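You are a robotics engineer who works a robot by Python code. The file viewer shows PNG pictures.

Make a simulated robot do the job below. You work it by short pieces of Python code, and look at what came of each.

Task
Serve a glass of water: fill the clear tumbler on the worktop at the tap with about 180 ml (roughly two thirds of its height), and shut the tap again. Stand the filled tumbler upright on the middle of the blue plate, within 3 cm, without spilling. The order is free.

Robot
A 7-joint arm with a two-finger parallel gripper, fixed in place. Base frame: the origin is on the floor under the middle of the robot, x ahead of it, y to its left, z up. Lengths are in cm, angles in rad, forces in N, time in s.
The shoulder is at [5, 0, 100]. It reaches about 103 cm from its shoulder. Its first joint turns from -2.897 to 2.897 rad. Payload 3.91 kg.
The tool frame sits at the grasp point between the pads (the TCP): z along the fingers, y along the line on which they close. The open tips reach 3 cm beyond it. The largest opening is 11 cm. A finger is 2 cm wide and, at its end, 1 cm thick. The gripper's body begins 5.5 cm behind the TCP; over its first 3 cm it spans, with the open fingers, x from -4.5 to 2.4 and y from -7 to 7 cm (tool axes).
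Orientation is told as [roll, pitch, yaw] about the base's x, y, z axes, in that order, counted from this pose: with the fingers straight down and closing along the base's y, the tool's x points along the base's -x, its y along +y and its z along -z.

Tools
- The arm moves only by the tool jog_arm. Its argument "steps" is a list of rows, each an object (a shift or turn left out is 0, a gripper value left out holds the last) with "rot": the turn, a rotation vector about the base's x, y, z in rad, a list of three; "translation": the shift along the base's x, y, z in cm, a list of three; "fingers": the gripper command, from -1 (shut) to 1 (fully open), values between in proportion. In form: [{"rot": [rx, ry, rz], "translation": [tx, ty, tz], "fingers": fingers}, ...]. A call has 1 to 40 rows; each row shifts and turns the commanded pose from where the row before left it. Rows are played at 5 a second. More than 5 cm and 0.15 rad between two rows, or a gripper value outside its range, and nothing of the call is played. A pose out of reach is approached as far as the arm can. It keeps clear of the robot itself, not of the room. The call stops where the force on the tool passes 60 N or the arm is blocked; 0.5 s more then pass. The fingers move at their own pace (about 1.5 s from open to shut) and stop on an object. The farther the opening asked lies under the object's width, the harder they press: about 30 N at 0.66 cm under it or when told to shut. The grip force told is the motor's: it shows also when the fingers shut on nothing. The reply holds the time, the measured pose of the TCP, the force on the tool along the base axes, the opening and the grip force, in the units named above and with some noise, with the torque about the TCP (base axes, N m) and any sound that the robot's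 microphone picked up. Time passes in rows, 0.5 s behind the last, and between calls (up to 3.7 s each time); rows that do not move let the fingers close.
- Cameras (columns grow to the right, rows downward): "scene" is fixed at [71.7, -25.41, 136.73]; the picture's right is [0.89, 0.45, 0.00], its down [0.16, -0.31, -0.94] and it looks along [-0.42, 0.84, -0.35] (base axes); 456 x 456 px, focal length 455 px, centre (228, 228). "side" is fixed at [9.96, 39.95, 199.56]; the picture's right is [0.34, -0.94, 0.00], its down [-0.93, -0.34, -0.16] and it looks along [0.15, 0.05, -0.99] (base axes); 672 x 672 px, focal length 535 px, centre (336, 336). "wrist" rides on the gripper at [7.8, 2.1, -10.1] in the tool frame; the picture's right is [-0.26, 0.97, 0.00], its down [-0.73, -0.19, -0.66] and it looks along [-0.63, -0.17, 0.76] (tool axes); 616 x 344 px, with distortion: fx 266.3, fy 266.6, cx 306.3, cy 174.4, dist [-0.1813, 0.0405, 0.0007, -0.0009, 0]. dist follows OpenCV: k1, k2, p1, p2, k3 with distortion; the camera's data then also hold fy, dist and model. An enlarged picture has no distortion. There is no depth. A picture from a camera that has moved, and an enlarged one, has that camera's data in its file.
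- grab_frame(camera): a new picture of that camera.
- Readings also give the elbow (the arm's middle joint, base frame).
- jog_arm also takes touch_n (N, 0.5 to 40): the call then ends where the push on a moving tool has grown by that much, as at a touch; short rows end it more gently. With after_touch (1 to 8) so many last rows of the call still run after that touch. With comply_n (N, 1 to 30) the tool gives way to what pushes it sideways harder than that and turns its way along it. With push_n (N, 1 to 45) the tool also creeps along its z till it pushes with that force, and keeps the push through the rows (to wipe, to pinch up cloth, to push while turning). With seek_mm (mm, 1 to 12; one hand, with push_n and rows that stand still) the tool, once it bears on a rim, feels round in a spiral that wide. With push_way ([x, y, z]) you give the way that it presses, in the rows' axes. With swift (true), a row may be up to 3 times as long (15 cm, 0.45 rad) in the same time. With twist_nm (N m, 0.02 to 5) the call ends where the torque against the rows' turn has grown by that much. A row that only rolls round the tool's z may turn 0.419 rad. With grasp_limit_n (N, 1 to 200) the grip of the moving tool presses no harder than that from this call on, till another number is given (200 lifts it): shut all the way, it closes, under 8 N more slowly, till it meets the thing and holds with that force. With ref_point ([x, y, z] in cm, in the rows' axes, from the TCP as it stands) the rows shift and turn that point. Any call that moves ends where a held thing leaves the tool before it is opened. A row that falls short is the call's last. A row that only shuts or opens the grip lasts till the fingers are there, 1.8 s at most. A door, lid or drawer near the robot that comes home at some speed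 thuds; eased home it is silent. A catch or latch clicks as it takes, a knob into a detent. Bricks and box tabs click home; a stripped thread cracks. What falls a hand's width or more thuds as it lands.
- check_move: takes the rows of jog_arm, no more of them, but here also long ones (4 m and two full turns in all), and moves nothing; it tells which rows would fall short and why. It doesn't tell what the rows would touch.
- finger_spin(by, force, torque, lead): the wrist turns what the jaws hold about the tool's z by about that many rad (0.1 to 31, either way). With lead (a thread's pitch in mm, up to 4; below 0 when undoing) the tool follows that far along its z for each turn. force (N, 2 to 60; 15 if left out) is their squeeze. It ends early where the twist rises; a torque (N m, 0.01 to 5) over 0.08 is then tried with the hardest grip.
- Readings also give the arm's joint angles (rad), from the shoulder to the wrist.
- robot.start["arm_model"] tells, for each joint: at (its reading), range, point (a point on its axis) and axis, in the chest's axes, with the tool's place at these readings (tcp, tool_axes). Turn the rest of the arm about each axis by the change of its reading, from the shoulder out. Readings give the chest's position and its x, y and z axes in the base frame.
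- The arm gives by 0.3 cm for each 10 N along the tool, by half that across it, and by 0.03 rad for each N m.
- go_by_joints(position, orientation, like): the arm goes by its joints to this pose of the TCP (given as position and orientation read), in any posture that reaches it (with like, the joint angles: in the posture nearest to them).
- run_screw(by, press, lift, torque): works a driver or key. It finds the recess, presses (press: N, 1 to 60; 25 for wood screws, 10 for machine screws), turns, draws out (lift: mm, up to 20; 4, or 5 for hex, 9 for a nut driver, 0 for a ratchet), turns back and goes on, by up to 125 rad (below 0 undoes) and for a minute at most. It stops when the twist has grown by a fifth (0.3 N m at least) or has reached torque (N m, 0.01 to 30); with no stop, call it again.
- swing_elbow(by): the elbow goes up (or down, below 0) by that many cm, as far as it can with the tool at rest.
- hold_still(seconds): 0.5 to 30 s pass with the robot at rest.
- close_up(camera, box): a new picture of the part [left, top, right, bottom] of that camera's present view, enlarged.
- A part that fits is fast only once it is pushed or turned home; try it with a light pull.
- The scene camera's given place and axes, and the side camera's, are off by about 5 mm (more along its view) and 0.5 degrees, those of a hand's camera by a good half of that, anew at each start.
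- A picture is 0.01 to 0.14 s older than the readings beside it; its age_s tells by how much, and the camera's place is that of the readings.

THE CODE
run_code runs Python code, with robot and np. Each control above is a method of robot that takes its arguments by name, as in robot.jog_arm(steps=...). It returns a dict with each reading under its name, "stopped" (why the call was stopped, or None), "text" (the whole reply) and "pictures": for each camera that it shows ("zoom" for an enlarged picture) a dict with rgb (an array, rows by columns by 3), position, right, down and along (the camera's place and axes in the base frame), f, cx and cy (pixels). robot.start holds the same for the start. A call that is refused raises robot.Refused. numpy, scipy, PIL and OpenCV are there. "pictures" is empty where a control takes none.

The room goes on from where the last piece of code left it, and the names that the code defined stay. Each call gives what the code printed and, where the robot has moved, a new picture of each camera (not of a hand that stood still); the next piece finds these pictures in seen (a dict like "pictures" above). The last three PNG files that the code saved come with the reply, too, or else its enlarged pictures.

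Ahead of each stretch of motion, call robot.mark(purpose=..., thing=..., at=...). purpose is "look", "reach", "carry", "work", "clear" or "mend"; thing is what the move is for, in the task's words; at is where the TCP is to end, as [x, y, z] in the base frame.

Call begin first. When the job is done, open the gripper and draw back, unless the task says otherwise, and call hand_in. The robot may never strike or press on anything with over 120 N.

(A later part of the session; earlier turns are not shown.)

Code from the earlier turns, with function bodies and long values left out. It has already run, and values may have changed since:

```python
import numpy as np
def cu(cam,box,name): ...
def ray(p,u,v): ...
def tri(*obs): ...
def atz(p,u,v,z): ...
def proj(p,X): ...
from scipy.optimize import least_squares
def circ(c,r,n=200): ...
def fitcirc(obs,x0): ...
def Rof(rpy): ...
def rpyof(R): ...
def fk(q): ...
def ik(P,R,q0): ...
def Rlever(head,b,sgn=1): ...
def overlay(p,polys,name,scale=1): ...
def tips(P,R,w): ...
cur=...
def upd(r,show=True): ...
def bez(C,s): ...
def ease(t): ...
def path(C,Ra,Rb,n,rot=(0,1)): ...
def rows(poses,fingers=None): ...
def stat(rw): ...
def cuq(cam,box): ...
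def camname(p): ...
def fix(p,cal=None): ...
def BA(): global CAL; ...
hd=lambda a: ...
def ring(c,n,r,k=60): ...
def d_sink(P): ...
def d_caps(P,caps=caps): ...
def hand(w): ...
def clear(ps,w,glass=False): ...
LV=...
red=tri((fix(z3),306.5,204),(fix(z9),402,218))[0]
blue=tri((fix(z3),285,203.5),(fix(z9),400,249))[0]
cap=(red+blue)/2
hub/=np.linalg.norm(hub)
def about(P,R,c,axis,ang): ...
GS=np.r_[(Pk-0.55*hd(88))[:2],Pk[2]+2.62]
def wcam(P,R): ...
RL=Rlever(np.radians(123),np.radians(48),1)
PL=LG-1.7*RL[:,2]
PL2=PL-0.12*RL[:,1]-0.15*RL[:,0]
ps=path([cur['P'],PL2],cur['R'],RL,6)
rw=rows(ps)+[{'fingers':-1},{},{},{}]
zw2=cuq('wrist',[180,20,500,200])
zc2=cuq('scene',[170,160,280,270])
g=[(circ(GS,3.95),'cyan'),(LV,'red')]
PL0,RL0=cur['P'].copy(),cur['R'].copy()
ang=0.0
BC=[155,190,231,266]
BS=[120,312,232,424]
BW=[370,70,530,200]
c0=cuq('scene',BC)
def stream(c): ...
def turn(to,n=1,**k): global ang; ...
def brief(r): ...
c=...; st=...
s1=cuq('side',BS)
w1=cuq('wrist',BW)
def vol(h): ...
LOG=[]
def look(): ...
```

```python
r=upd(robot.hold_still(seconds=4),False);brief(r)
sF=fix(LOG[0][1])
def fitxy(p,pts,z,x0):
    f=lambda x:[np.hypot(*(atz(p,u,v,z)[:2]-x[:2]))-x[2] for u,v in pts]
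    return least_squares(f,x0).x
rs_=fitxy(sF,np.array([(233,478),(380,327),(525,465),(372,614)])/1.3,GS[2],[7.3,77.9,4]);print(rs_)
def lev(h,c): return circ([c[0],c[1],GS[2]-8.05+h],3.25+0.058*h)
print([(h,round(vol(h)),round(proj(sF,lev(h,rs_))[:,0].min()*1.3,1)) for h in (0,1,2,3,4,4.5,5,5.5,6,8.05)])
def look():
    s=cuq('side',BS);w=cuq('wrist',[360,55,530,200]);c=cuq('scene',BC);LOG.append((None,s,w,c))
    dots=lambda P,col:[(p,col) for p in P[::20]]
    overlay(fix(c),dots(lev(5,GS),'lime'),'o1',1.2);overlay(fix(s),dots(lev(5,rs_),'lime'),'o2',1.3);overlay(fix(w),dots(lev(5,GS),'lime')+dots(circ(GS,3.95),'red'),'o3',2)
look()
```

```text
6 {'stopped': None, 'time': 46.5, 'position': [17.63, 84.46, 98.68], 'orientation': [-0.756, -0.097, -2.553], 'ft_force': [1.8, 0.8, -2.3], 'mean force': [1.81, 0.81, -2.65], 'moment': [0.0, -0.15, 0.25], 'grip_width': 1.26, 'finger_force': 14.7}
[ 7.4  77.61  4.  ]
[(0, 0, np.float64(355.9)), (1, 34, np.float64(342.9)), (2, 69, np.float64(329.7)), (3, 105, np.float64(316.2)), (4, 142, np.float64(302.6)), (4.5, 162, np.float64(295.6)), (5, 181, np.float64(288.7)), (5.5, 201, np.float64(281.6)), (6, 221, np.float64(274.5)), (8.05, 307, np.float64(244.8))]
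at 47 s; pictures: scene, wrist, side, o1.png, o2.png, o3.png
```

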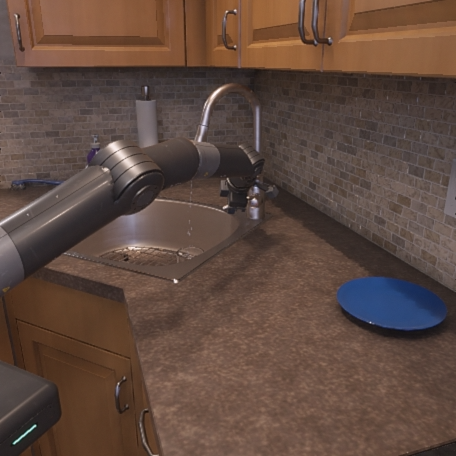

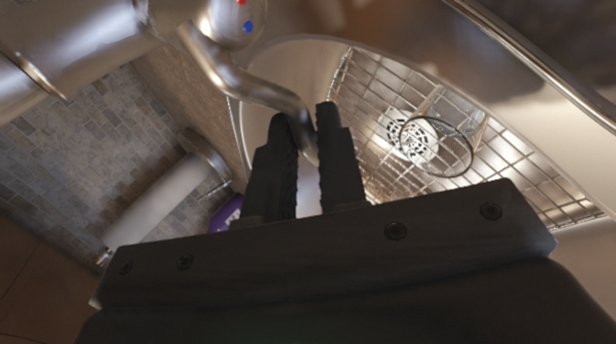

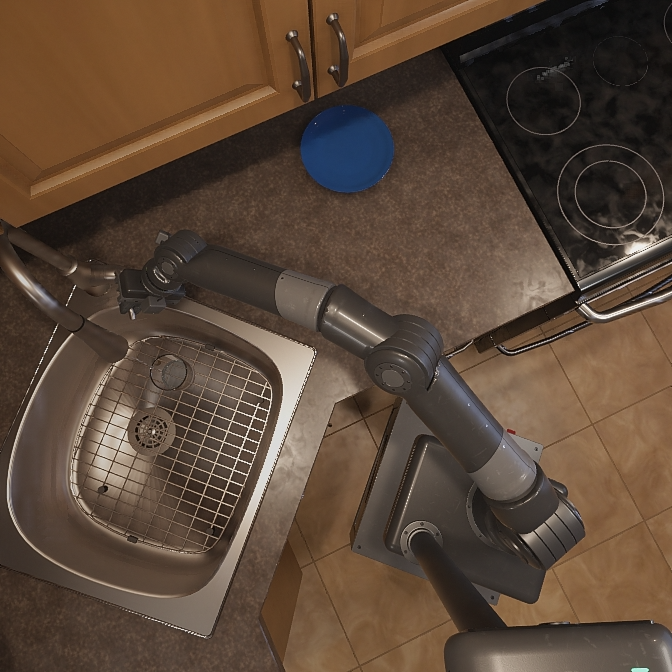

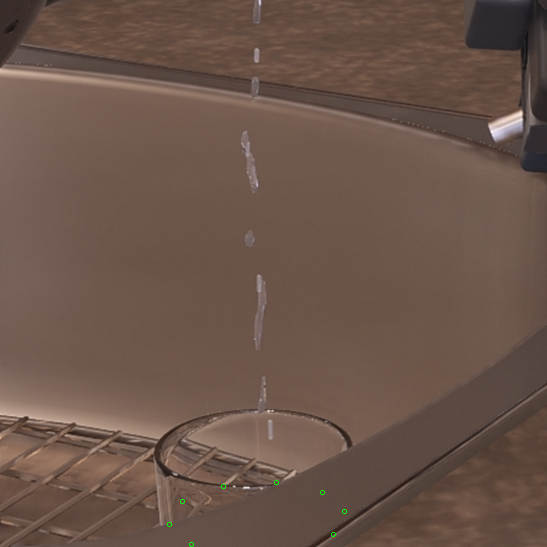

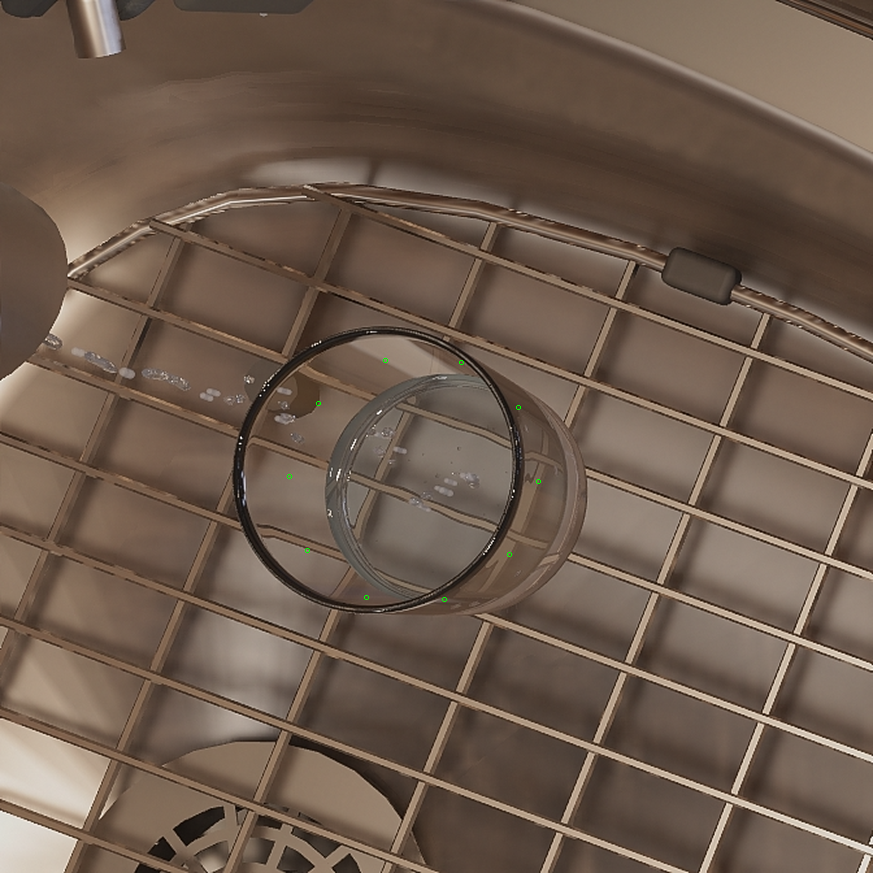

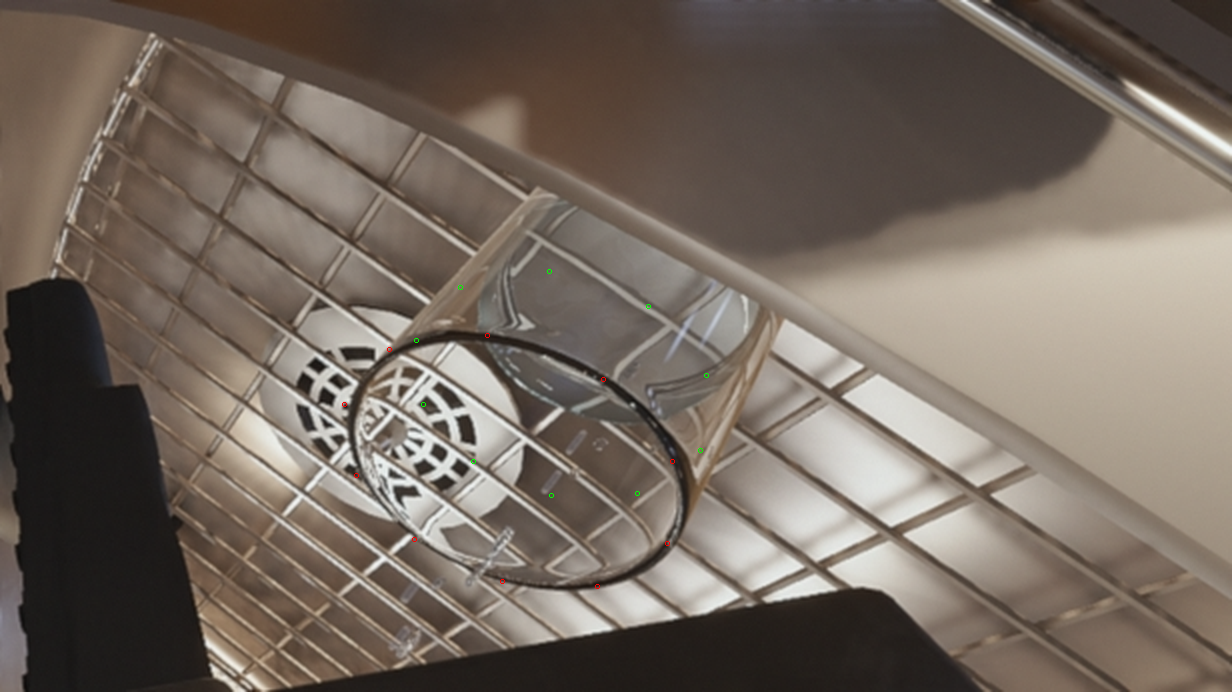

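```python
def vol(h): 
    r=3.31+0.05*h;return np.pi*h*(3.31**2+3.31*r+r*r)/3
wF=fix(LOG[1][2])
rw_=fitxy(wF,np.array([(347,420),(470,332),(693,500),(590,590),(620,385),(420,535),(390,350),(660,565)])/2,GS[2],[7.3,77.9,4]);print(rw_)
def level(p,pts,c):
    o=[]
    for u,v in pts:
        hs=np.linspace(-1,8.15,400);e=[np.hypot(*(atz(p,u,v,GS[2]-8.15+h)[:2]-c[:2]))-(3.31+0.05*h) for h in hs]
        i=np.argmax(np.array(e)<0);o.append(hs[i])
    return np.array(o)
print('t47',level(wF,np.array([(570,410),(620,421),(520,383)])/2,rw_))
print('t39',level(fix(LOG[0][2]),np.array([(565,383),(600,393)])/2,rw_))
def lev(h,c): return circ([c[0],c[1],GS[2]-8.15+h],3.31+0.05*h)
def look():
    s=cuq('side',BS);w=cuq('wrist',[385,95,490,200]);LOG.append((None,s,w,None))
    dots=lambda P,col:[(p,col) for p in P[::14]]
    overlay(fix(s),dots(lev(4.87,rs_),'lime'),'o2',1.3);overlay(fix(w),dots(lev(4.87,rw_),'lime')+dots(circ([rw_[0],rw_[1],GS[2]],rw_[2]),'red'),'o3',2)
r=upd(robot.hold_still(seconds=6),False);brief(r)
look()
```

```text
[ 7.51 77.79  3.95]
t47 [2.03 2.   2.07]
t39 [1.18 1.04]
6 {'stopped': None, 'time': 56.7, 'position': [17.62, 84.46, 98.71], 'orientation': [-0.758, -0.096, -2.553], 'ft_force': [0.6, 1.1, -0.5], 'mean force': [1.4, 1.09, -1.32], 'moment': [-0.01, -0.18, 0.26], 'grip_width': 1.25, 'finger_force': 14.2}
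at 57 s; pictures: scene, wrist, side, o2.png, o3.png
```

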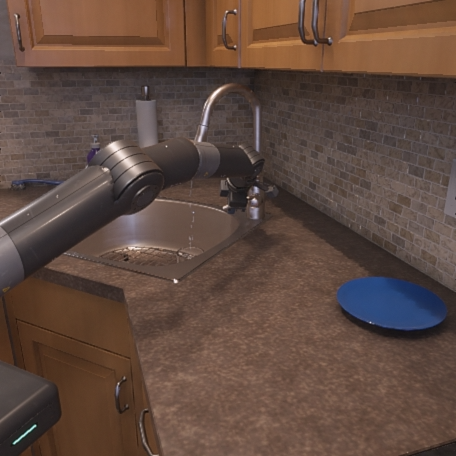

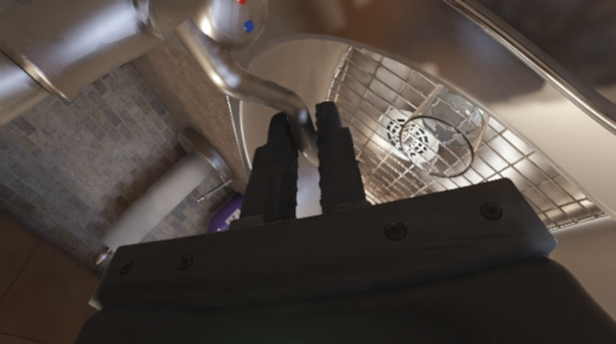

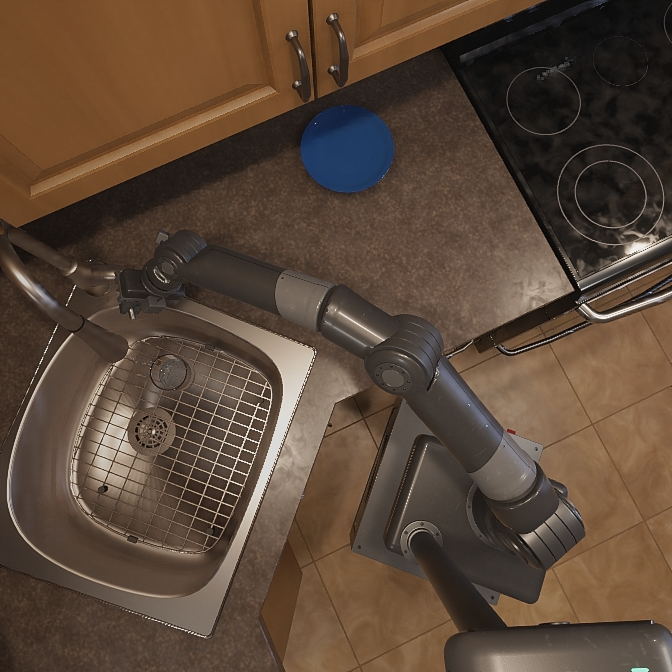

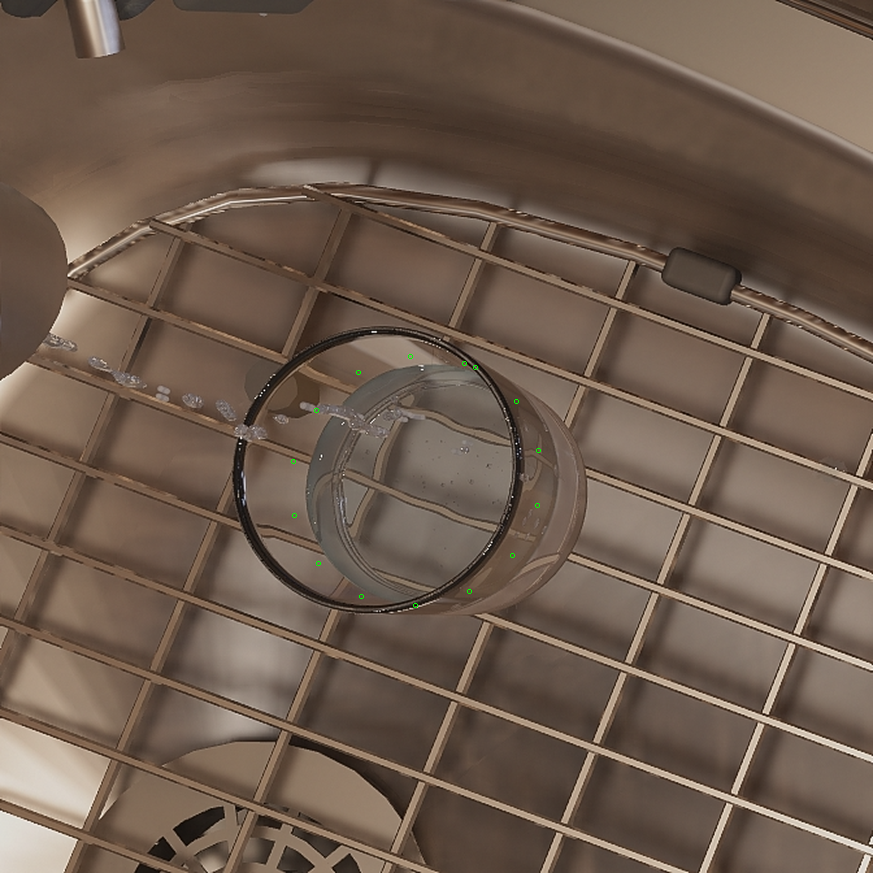

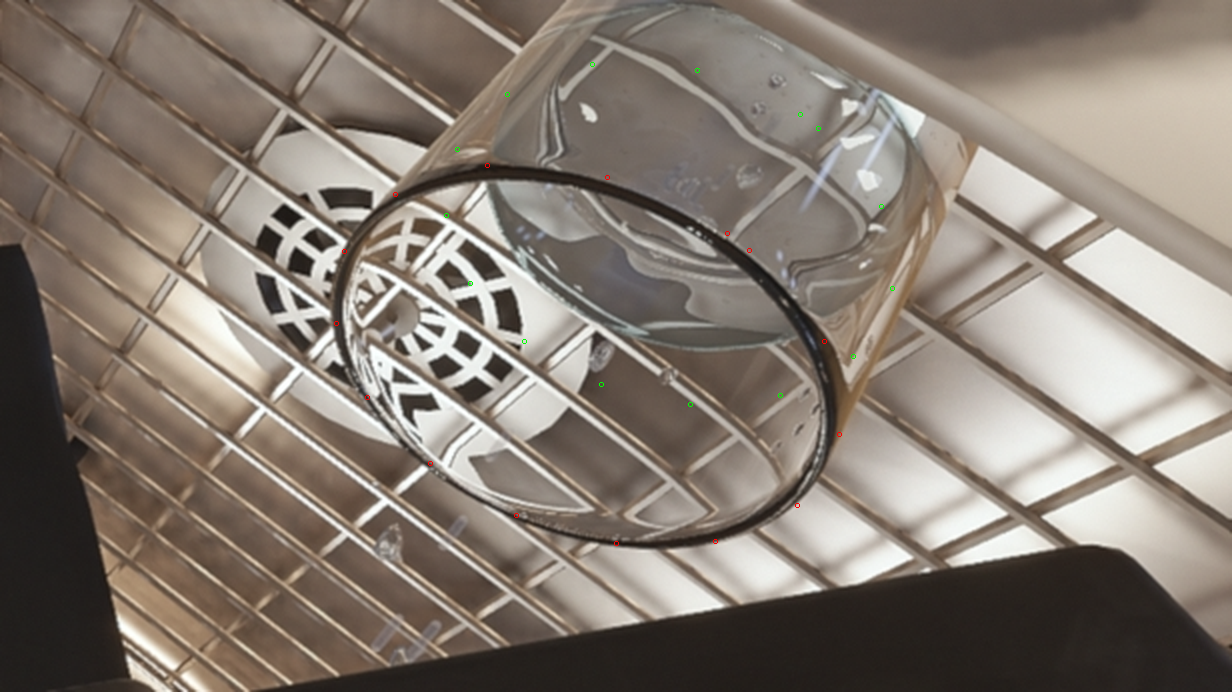

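```python
wF=fix(LOG[2][2])
rw2=fitxy(wF,np.array([(331,300),(510,164),(837,400),(650,548),(720,232),(430,467),(385,200),(795,503)])/2,GS[2],[7.3,77.9,4]);print(rw2)
h=level(wF,np.array([(575,308),(640,340),(720,351),(515,260)])/2,rw2);print('t57',h,vol(h))
r=upd(robot.hold_still(seconds=0.5),False);brief(r)
look()
```

```text
[ 7.45 77.83  3.97]
t57 [3.49 3.52 3.45 3.59] [126.75 127.62 125.   130.25]
6 {'stopped': None, 'time': 61.2, 'position': [17.62, 84.46, 98.72], 'orientation': [-0.758, -0.096, -2.553], 'ft_force': [2.1, 0.9, -0.8], 'mean force': [1.61, 1.53, -0.32], 'moment': [0.04, -0.17, 0.24], 'grip_width': 1.25, 'finger_force': 14.0}
at 61 s; pictures: scene, wrist, side, o2.png, o3.png
```

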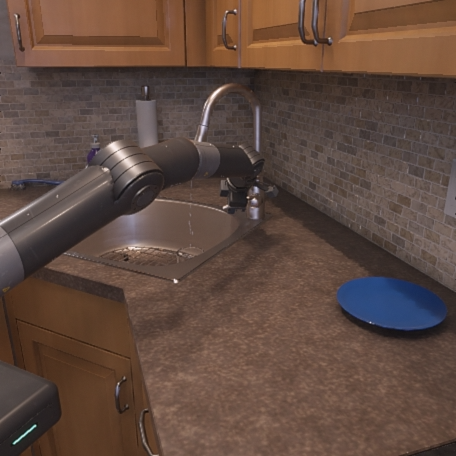

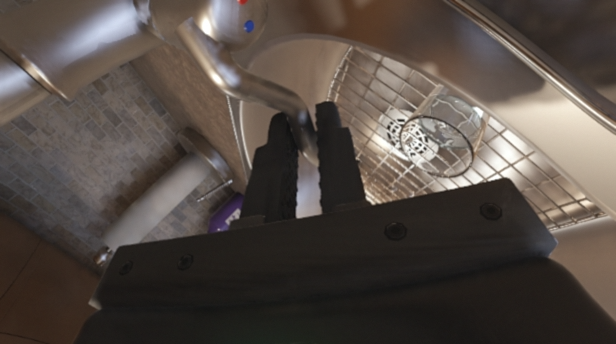

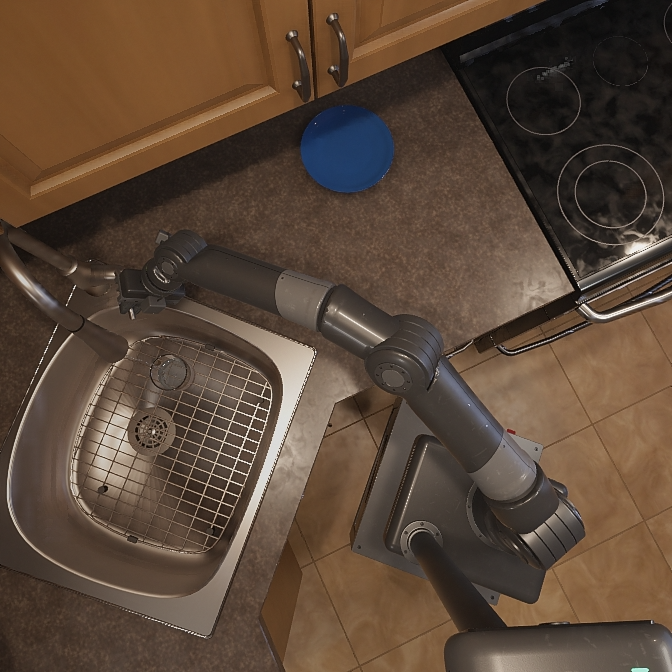

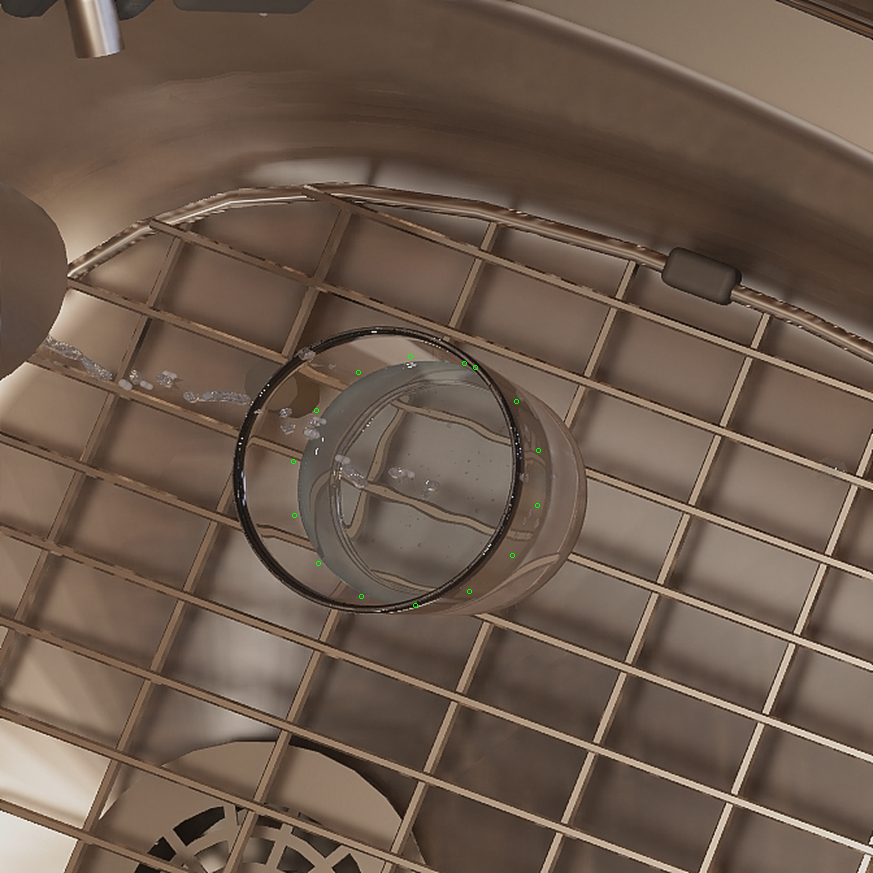

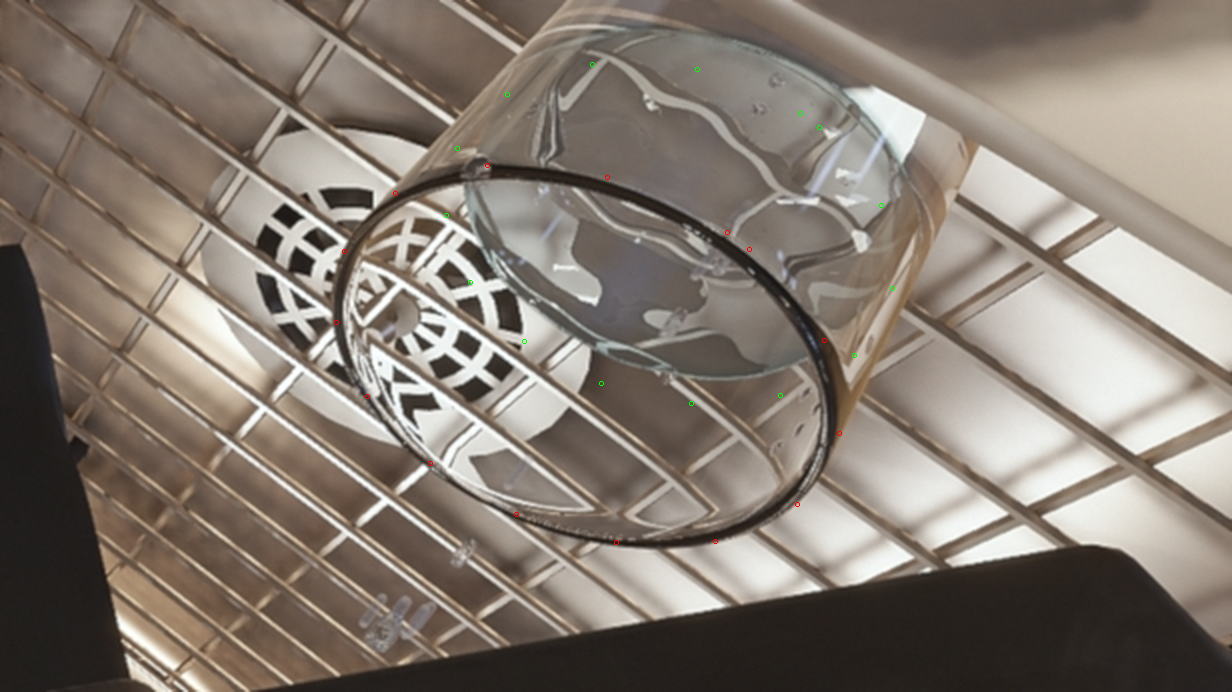

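```python
robot.mark(purpose='work',thing='tap lever (shut the tap)',at=[float(x) for x in PL0])
r=turn(-0.7,4,touch_n=12);brief(r)
r=upd(robot.hold_still(seconds=1),False);brief(r)
look()
c=cuq('scene',[170,160,280,270]);print(stream(cuq('scene',BC)));overlay(fix(c),[(LV[:2],'red'),(red,'lime'),(blue,'lime')],'o1',2)
```

```text
-0.7 {'stopped': None, 'time': 63.0, 'position': [17.59, 84.41, 98.51], 'orientation': [-0.742, 0.011, -2.553], 'ft_force': [-3.7, 3.0, 6.1], 'moment': [0.14, 0.07, 0.08], 'grip_width': 1.2, 'finger_force': 14.6}
-0.7 {'stopped': None, 'time': 64.0, 'position': [17.6, 84.41, 98.51], 'orientation': [-0.742, 0.011, -2.553], 'ft_force': [-3.0, 0.8, 6.0], 'mean force': [-2.86, 2.18, 6.01], 'moment': [0.13, 0.04, 0.17], 'grip_width': 1.19, 'finger_force': 14.4}
(np.float64(1.6), 0)
at 65 s; pictures: scene, wrist, side, o2.png, o3.png, o1.png
```

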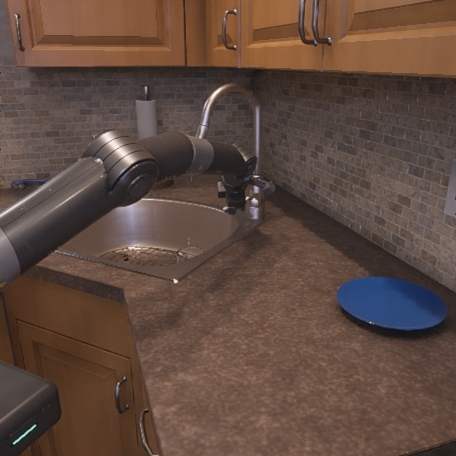

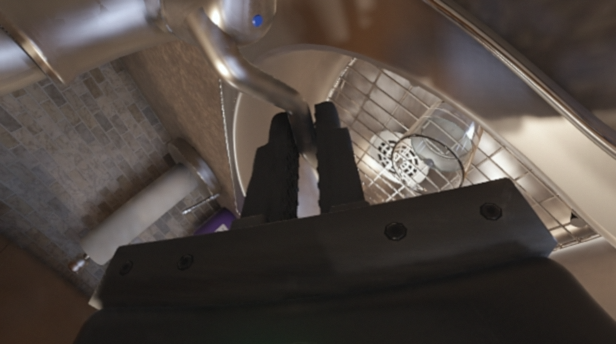

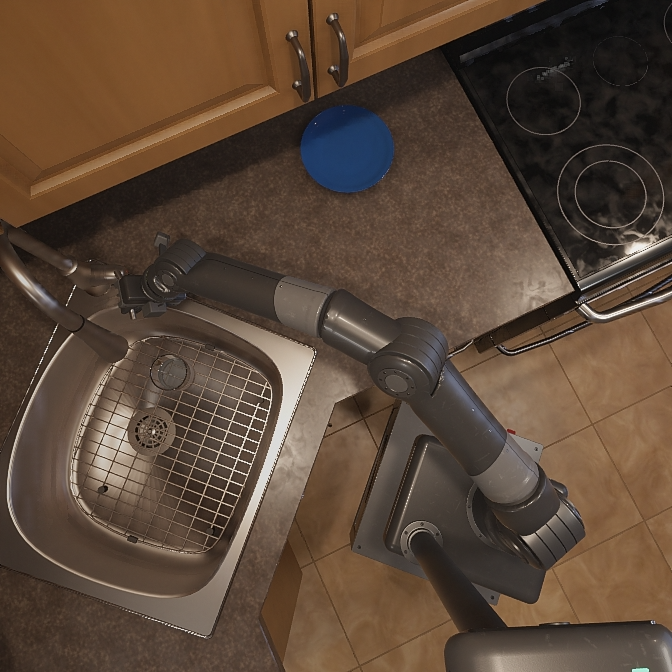

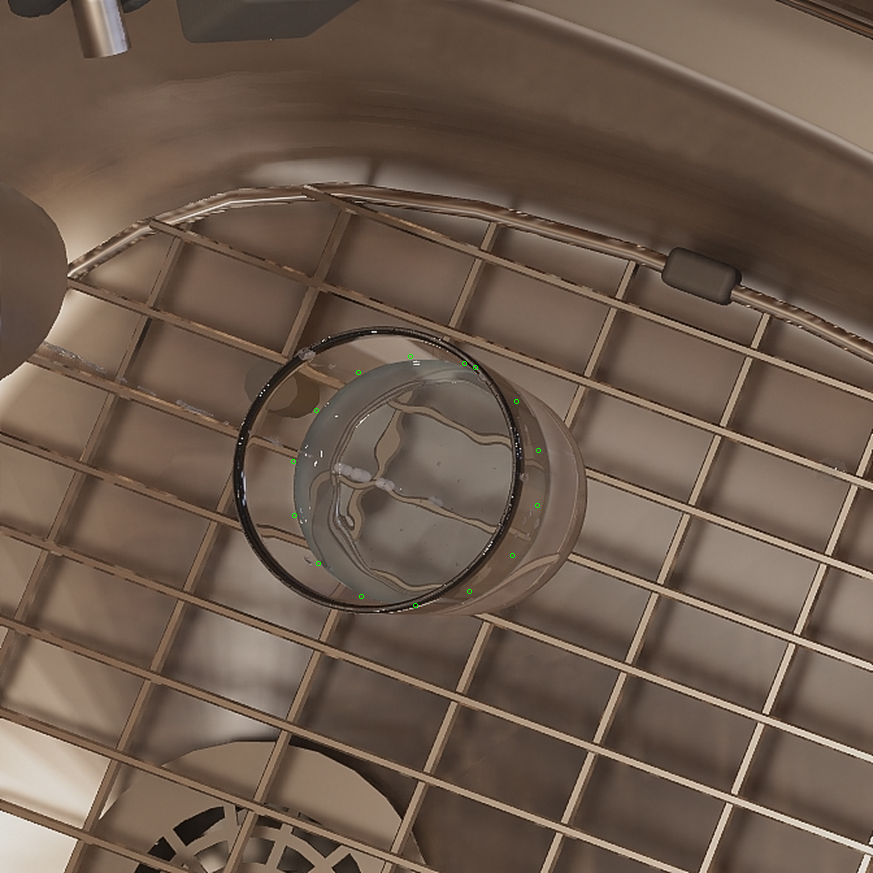

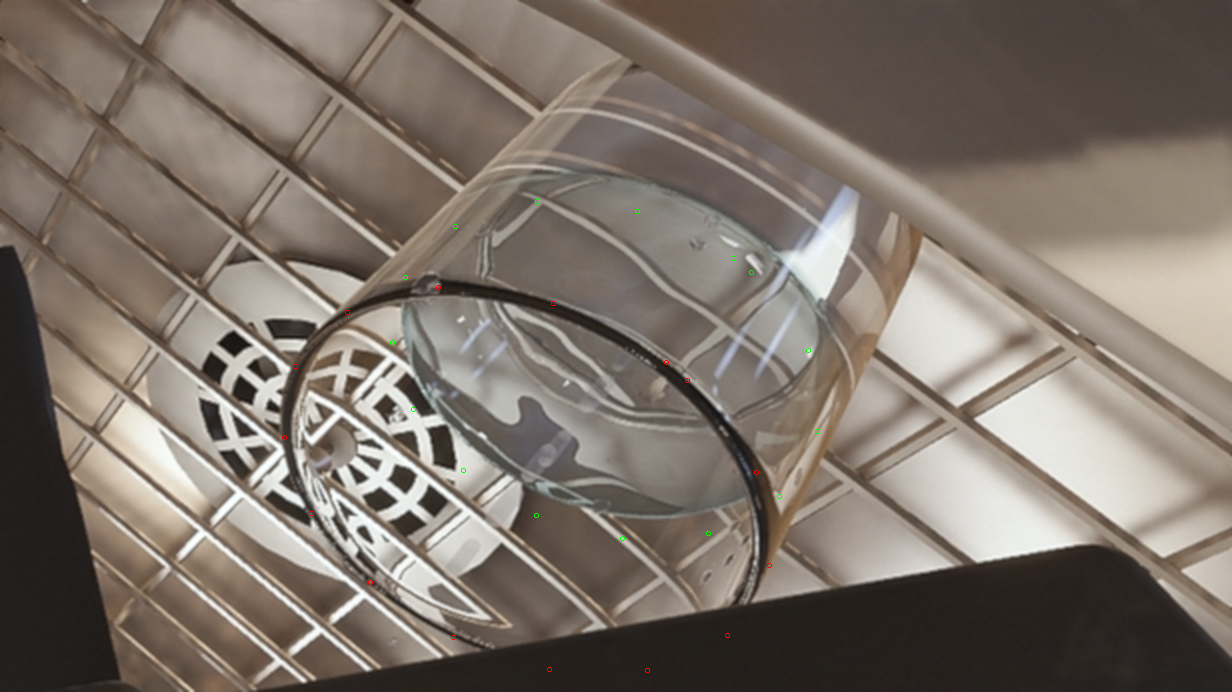

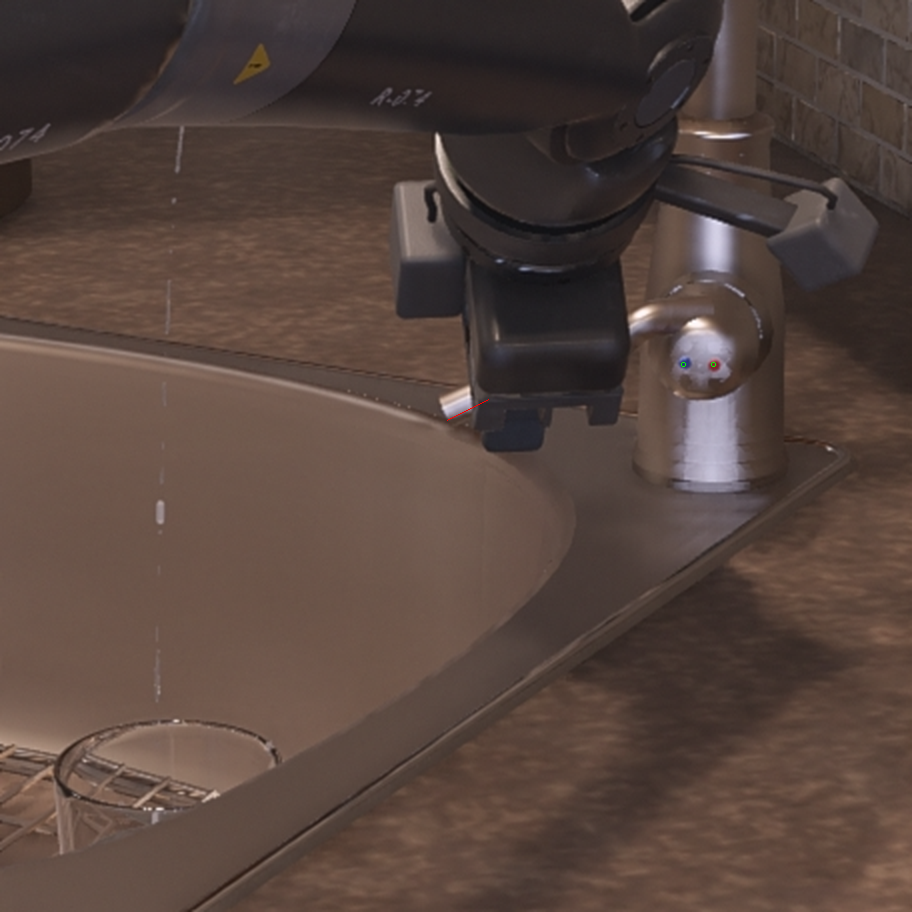

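```python
wF=fix(LOG[4][2])
rw3=fitxy(wF,np.array([(280,420),(450,280),(770,530),(660,355),(370,587),(340,312),(750,595),(455,637)])/2,GS[2],[7.3,77.9,4]);print(rw3)
h=level(wF,np.array([(500,469),(570,506),(650,519),(435,412)])/2,rw3);print('t64',h,vol(h))
r=upd(robot.hold_still(seconds=1),False);brief(r)
look()
c=cuq('scene',[170,160,280,270]);print(stream(cuq('scene',BC)));overlay(fix(c),[(LV[:2],'red'),(red,'lime'),(blue,'lime')],'o1',2)
```

```text
[ 7.5  77.88  3.98]
t64 [4.3  4.39 4.37 4.39] [157.72 161.31 160.41 161.31]
-0.7 {'stopped': None, 'time': 70.1, 'position': [17.6, 84.4, 98.48], 'orientation': [-0.738, 0.015, -2.557], 'ft_force': [-2.5, 0.5, 5.8], 'mean force': [-2.26, 1.36, 6.3], 'moment': [0.21, -0.03, 0.15], 'grip_width': 1.2, 'finger_force': 14.7}
(np.float64(7.1), np.float64(1.406078359575247))
at 72 s; pictures: scene, wrist, side, o2.png, o3.png, o1.png
```

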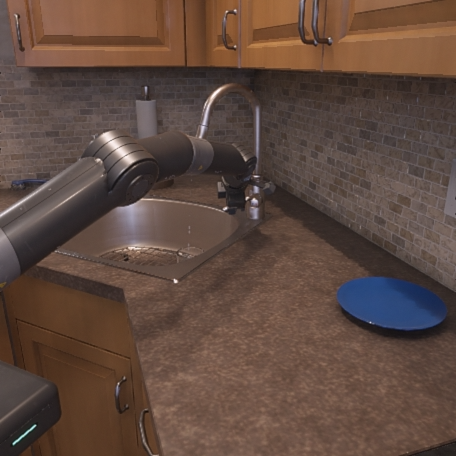

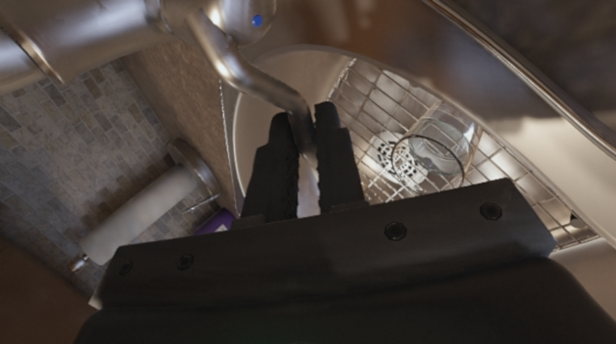

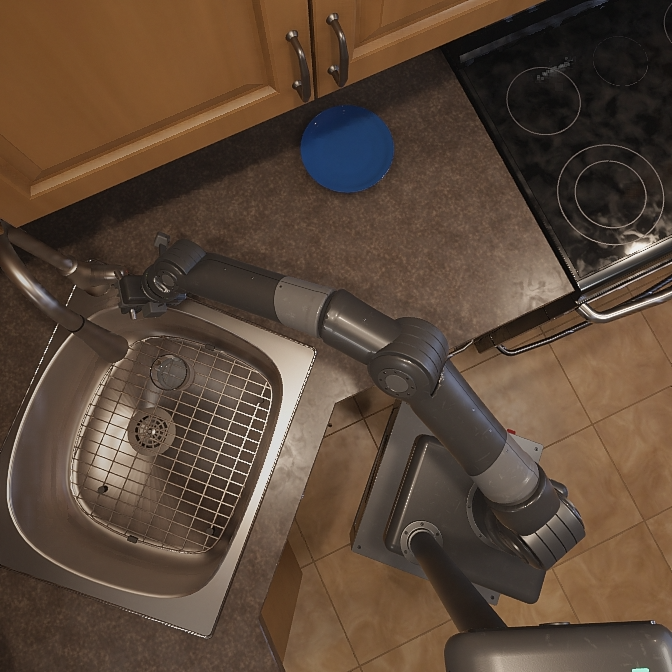

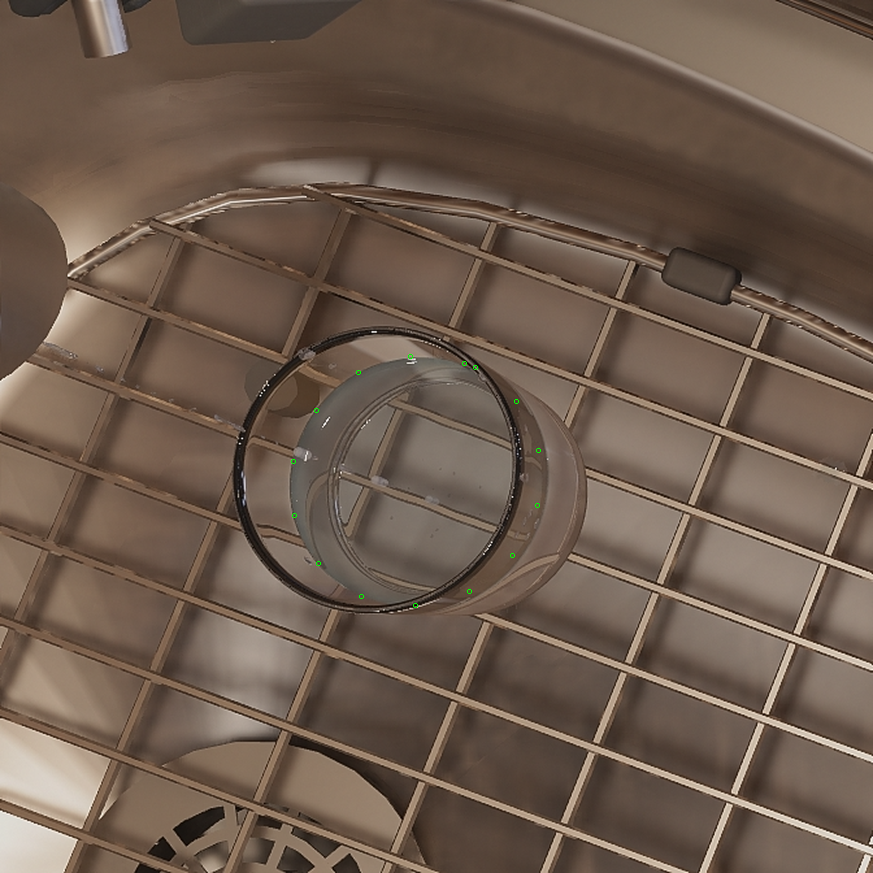

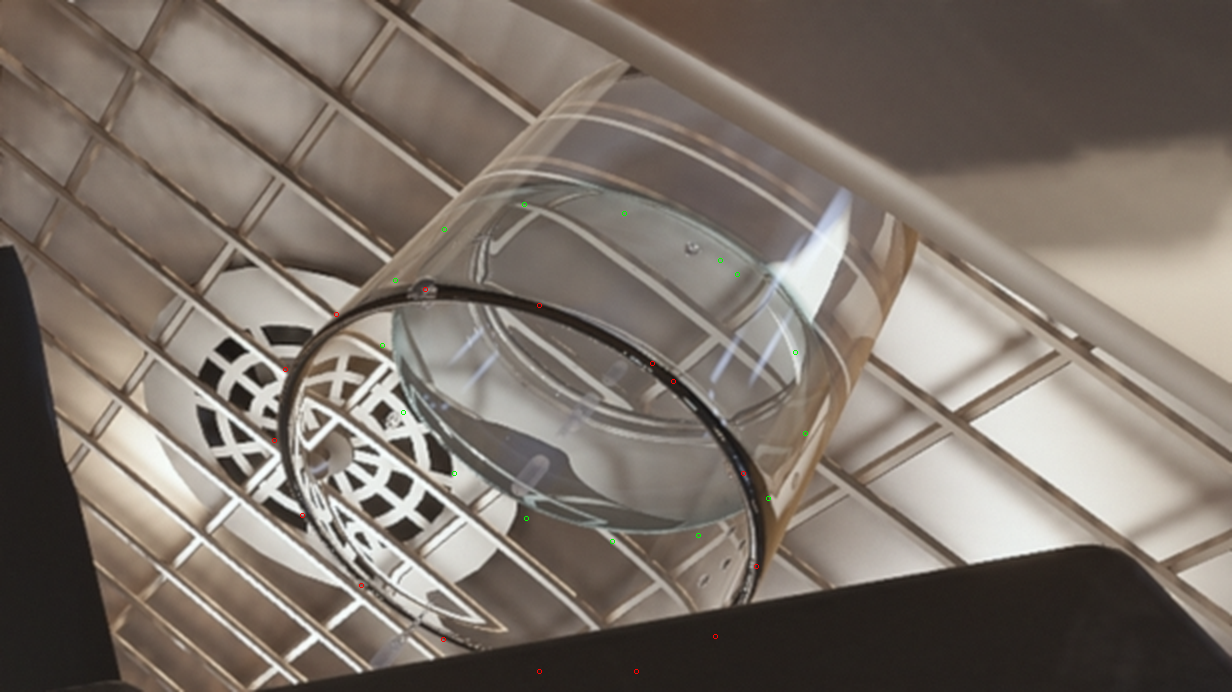

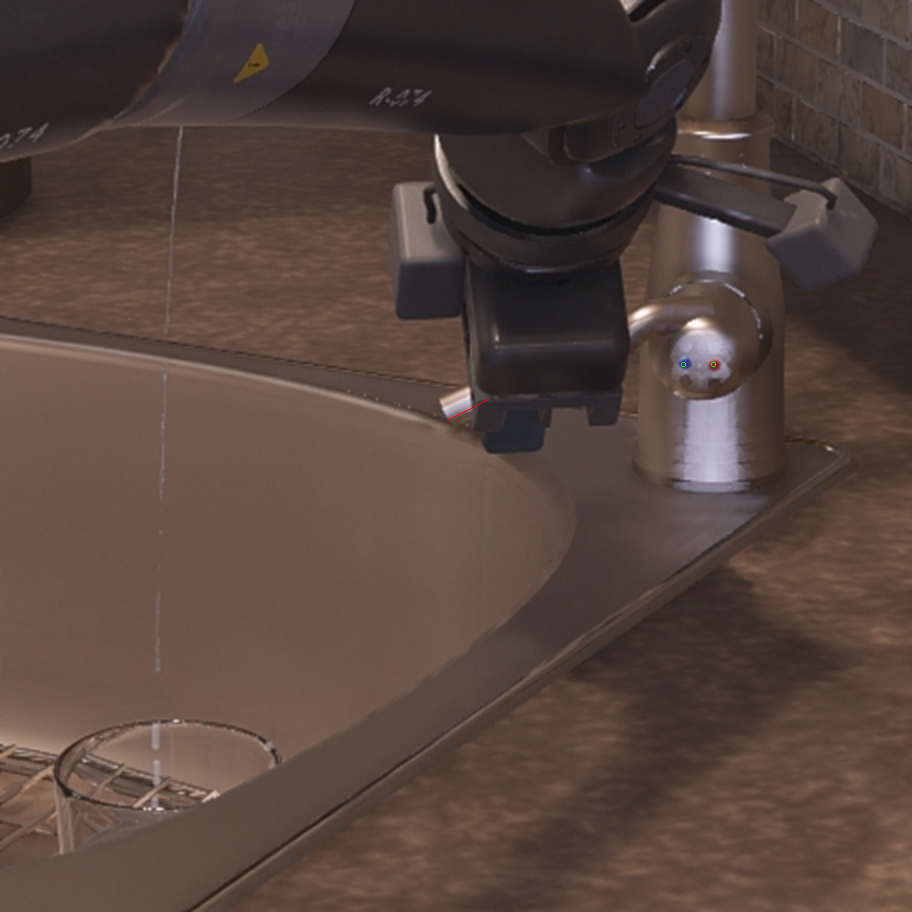

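```python
wF=fix(LOG[5][2])
rw3=fitxy(wF,np.array([(277,423),(447,284),(767,533),(657,359),(367,590),(337,316),(747,598),(452,640)])/2,GS[2],[7.3,77.9,4]);print(rw3)
h=level(wF,np.array([(490,484),(560,520),(640,534),(425,425)])/2,rw3);print('t70',h,vol(h))
r=upd(robot.hold_still(seconds=0.5),False);print(r['time'])
if r['time']<75.6: r=upd(robot.hold_still(seconds=76.1-r['time']),False)
r=upd(robot.jog_arm(steps=[{'translation':[0.025,0.005,-0.125]}]*4,touch_n=8),False);brief(r)
r=upd(robot.hold_still(seconds=1),False);brief(r)
look()
c=cuq('scene',[170,160,280,270]);print(stream(cuq('scene',BC)));overlay(fix(c),[(LV[:2],'red'),(red,'lime'),(blue,'lime')],'o1',2)
```

```text
[ 7.59 77.78  3.96]
t70 [4.64 4.69 4.69 4.66] [171.22 173.02 173.02 172.12]
75.8
-0.7 {'stopped': "stopped in row 4: the force on the tool changed by as much as was asked; the commanded pose now lies on the row's line, as far along as the tool got", 'time': 77.2, 'position': [17.57, 84.54, 98.39], 'orientation': [-0.735, 0.024, -2.554], 'ft_force': [1.4, 6.4, -0.6], 'moment': [0.07, -0.18, 0.28], 'grip_width': 1.21, 'finger_force': 15.0, 'stopped in row 4': "the force on the tool changed by as much as was asked; the commanded pose now lies on the row's line, as far along as the tool got"}
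-0.7 {'stopped': None, 'time': 78.2, 'position': [17.56, 84.54, 98.4], 'orientation': [-0.731, 0.021, -2.557], 'ft_force': [0.4, 7.8, -1.6], 'mean force': [0.49, 7.83, -1.05], 'moment': [0.24, -0.23, 0.2], 'grip_width': 1.18, 'finger_force': 15.0}
(np.float64(0.3), 0)
at 78 s; pictures: scene, wrist, side, o2.png, o3.png, o1.png
```

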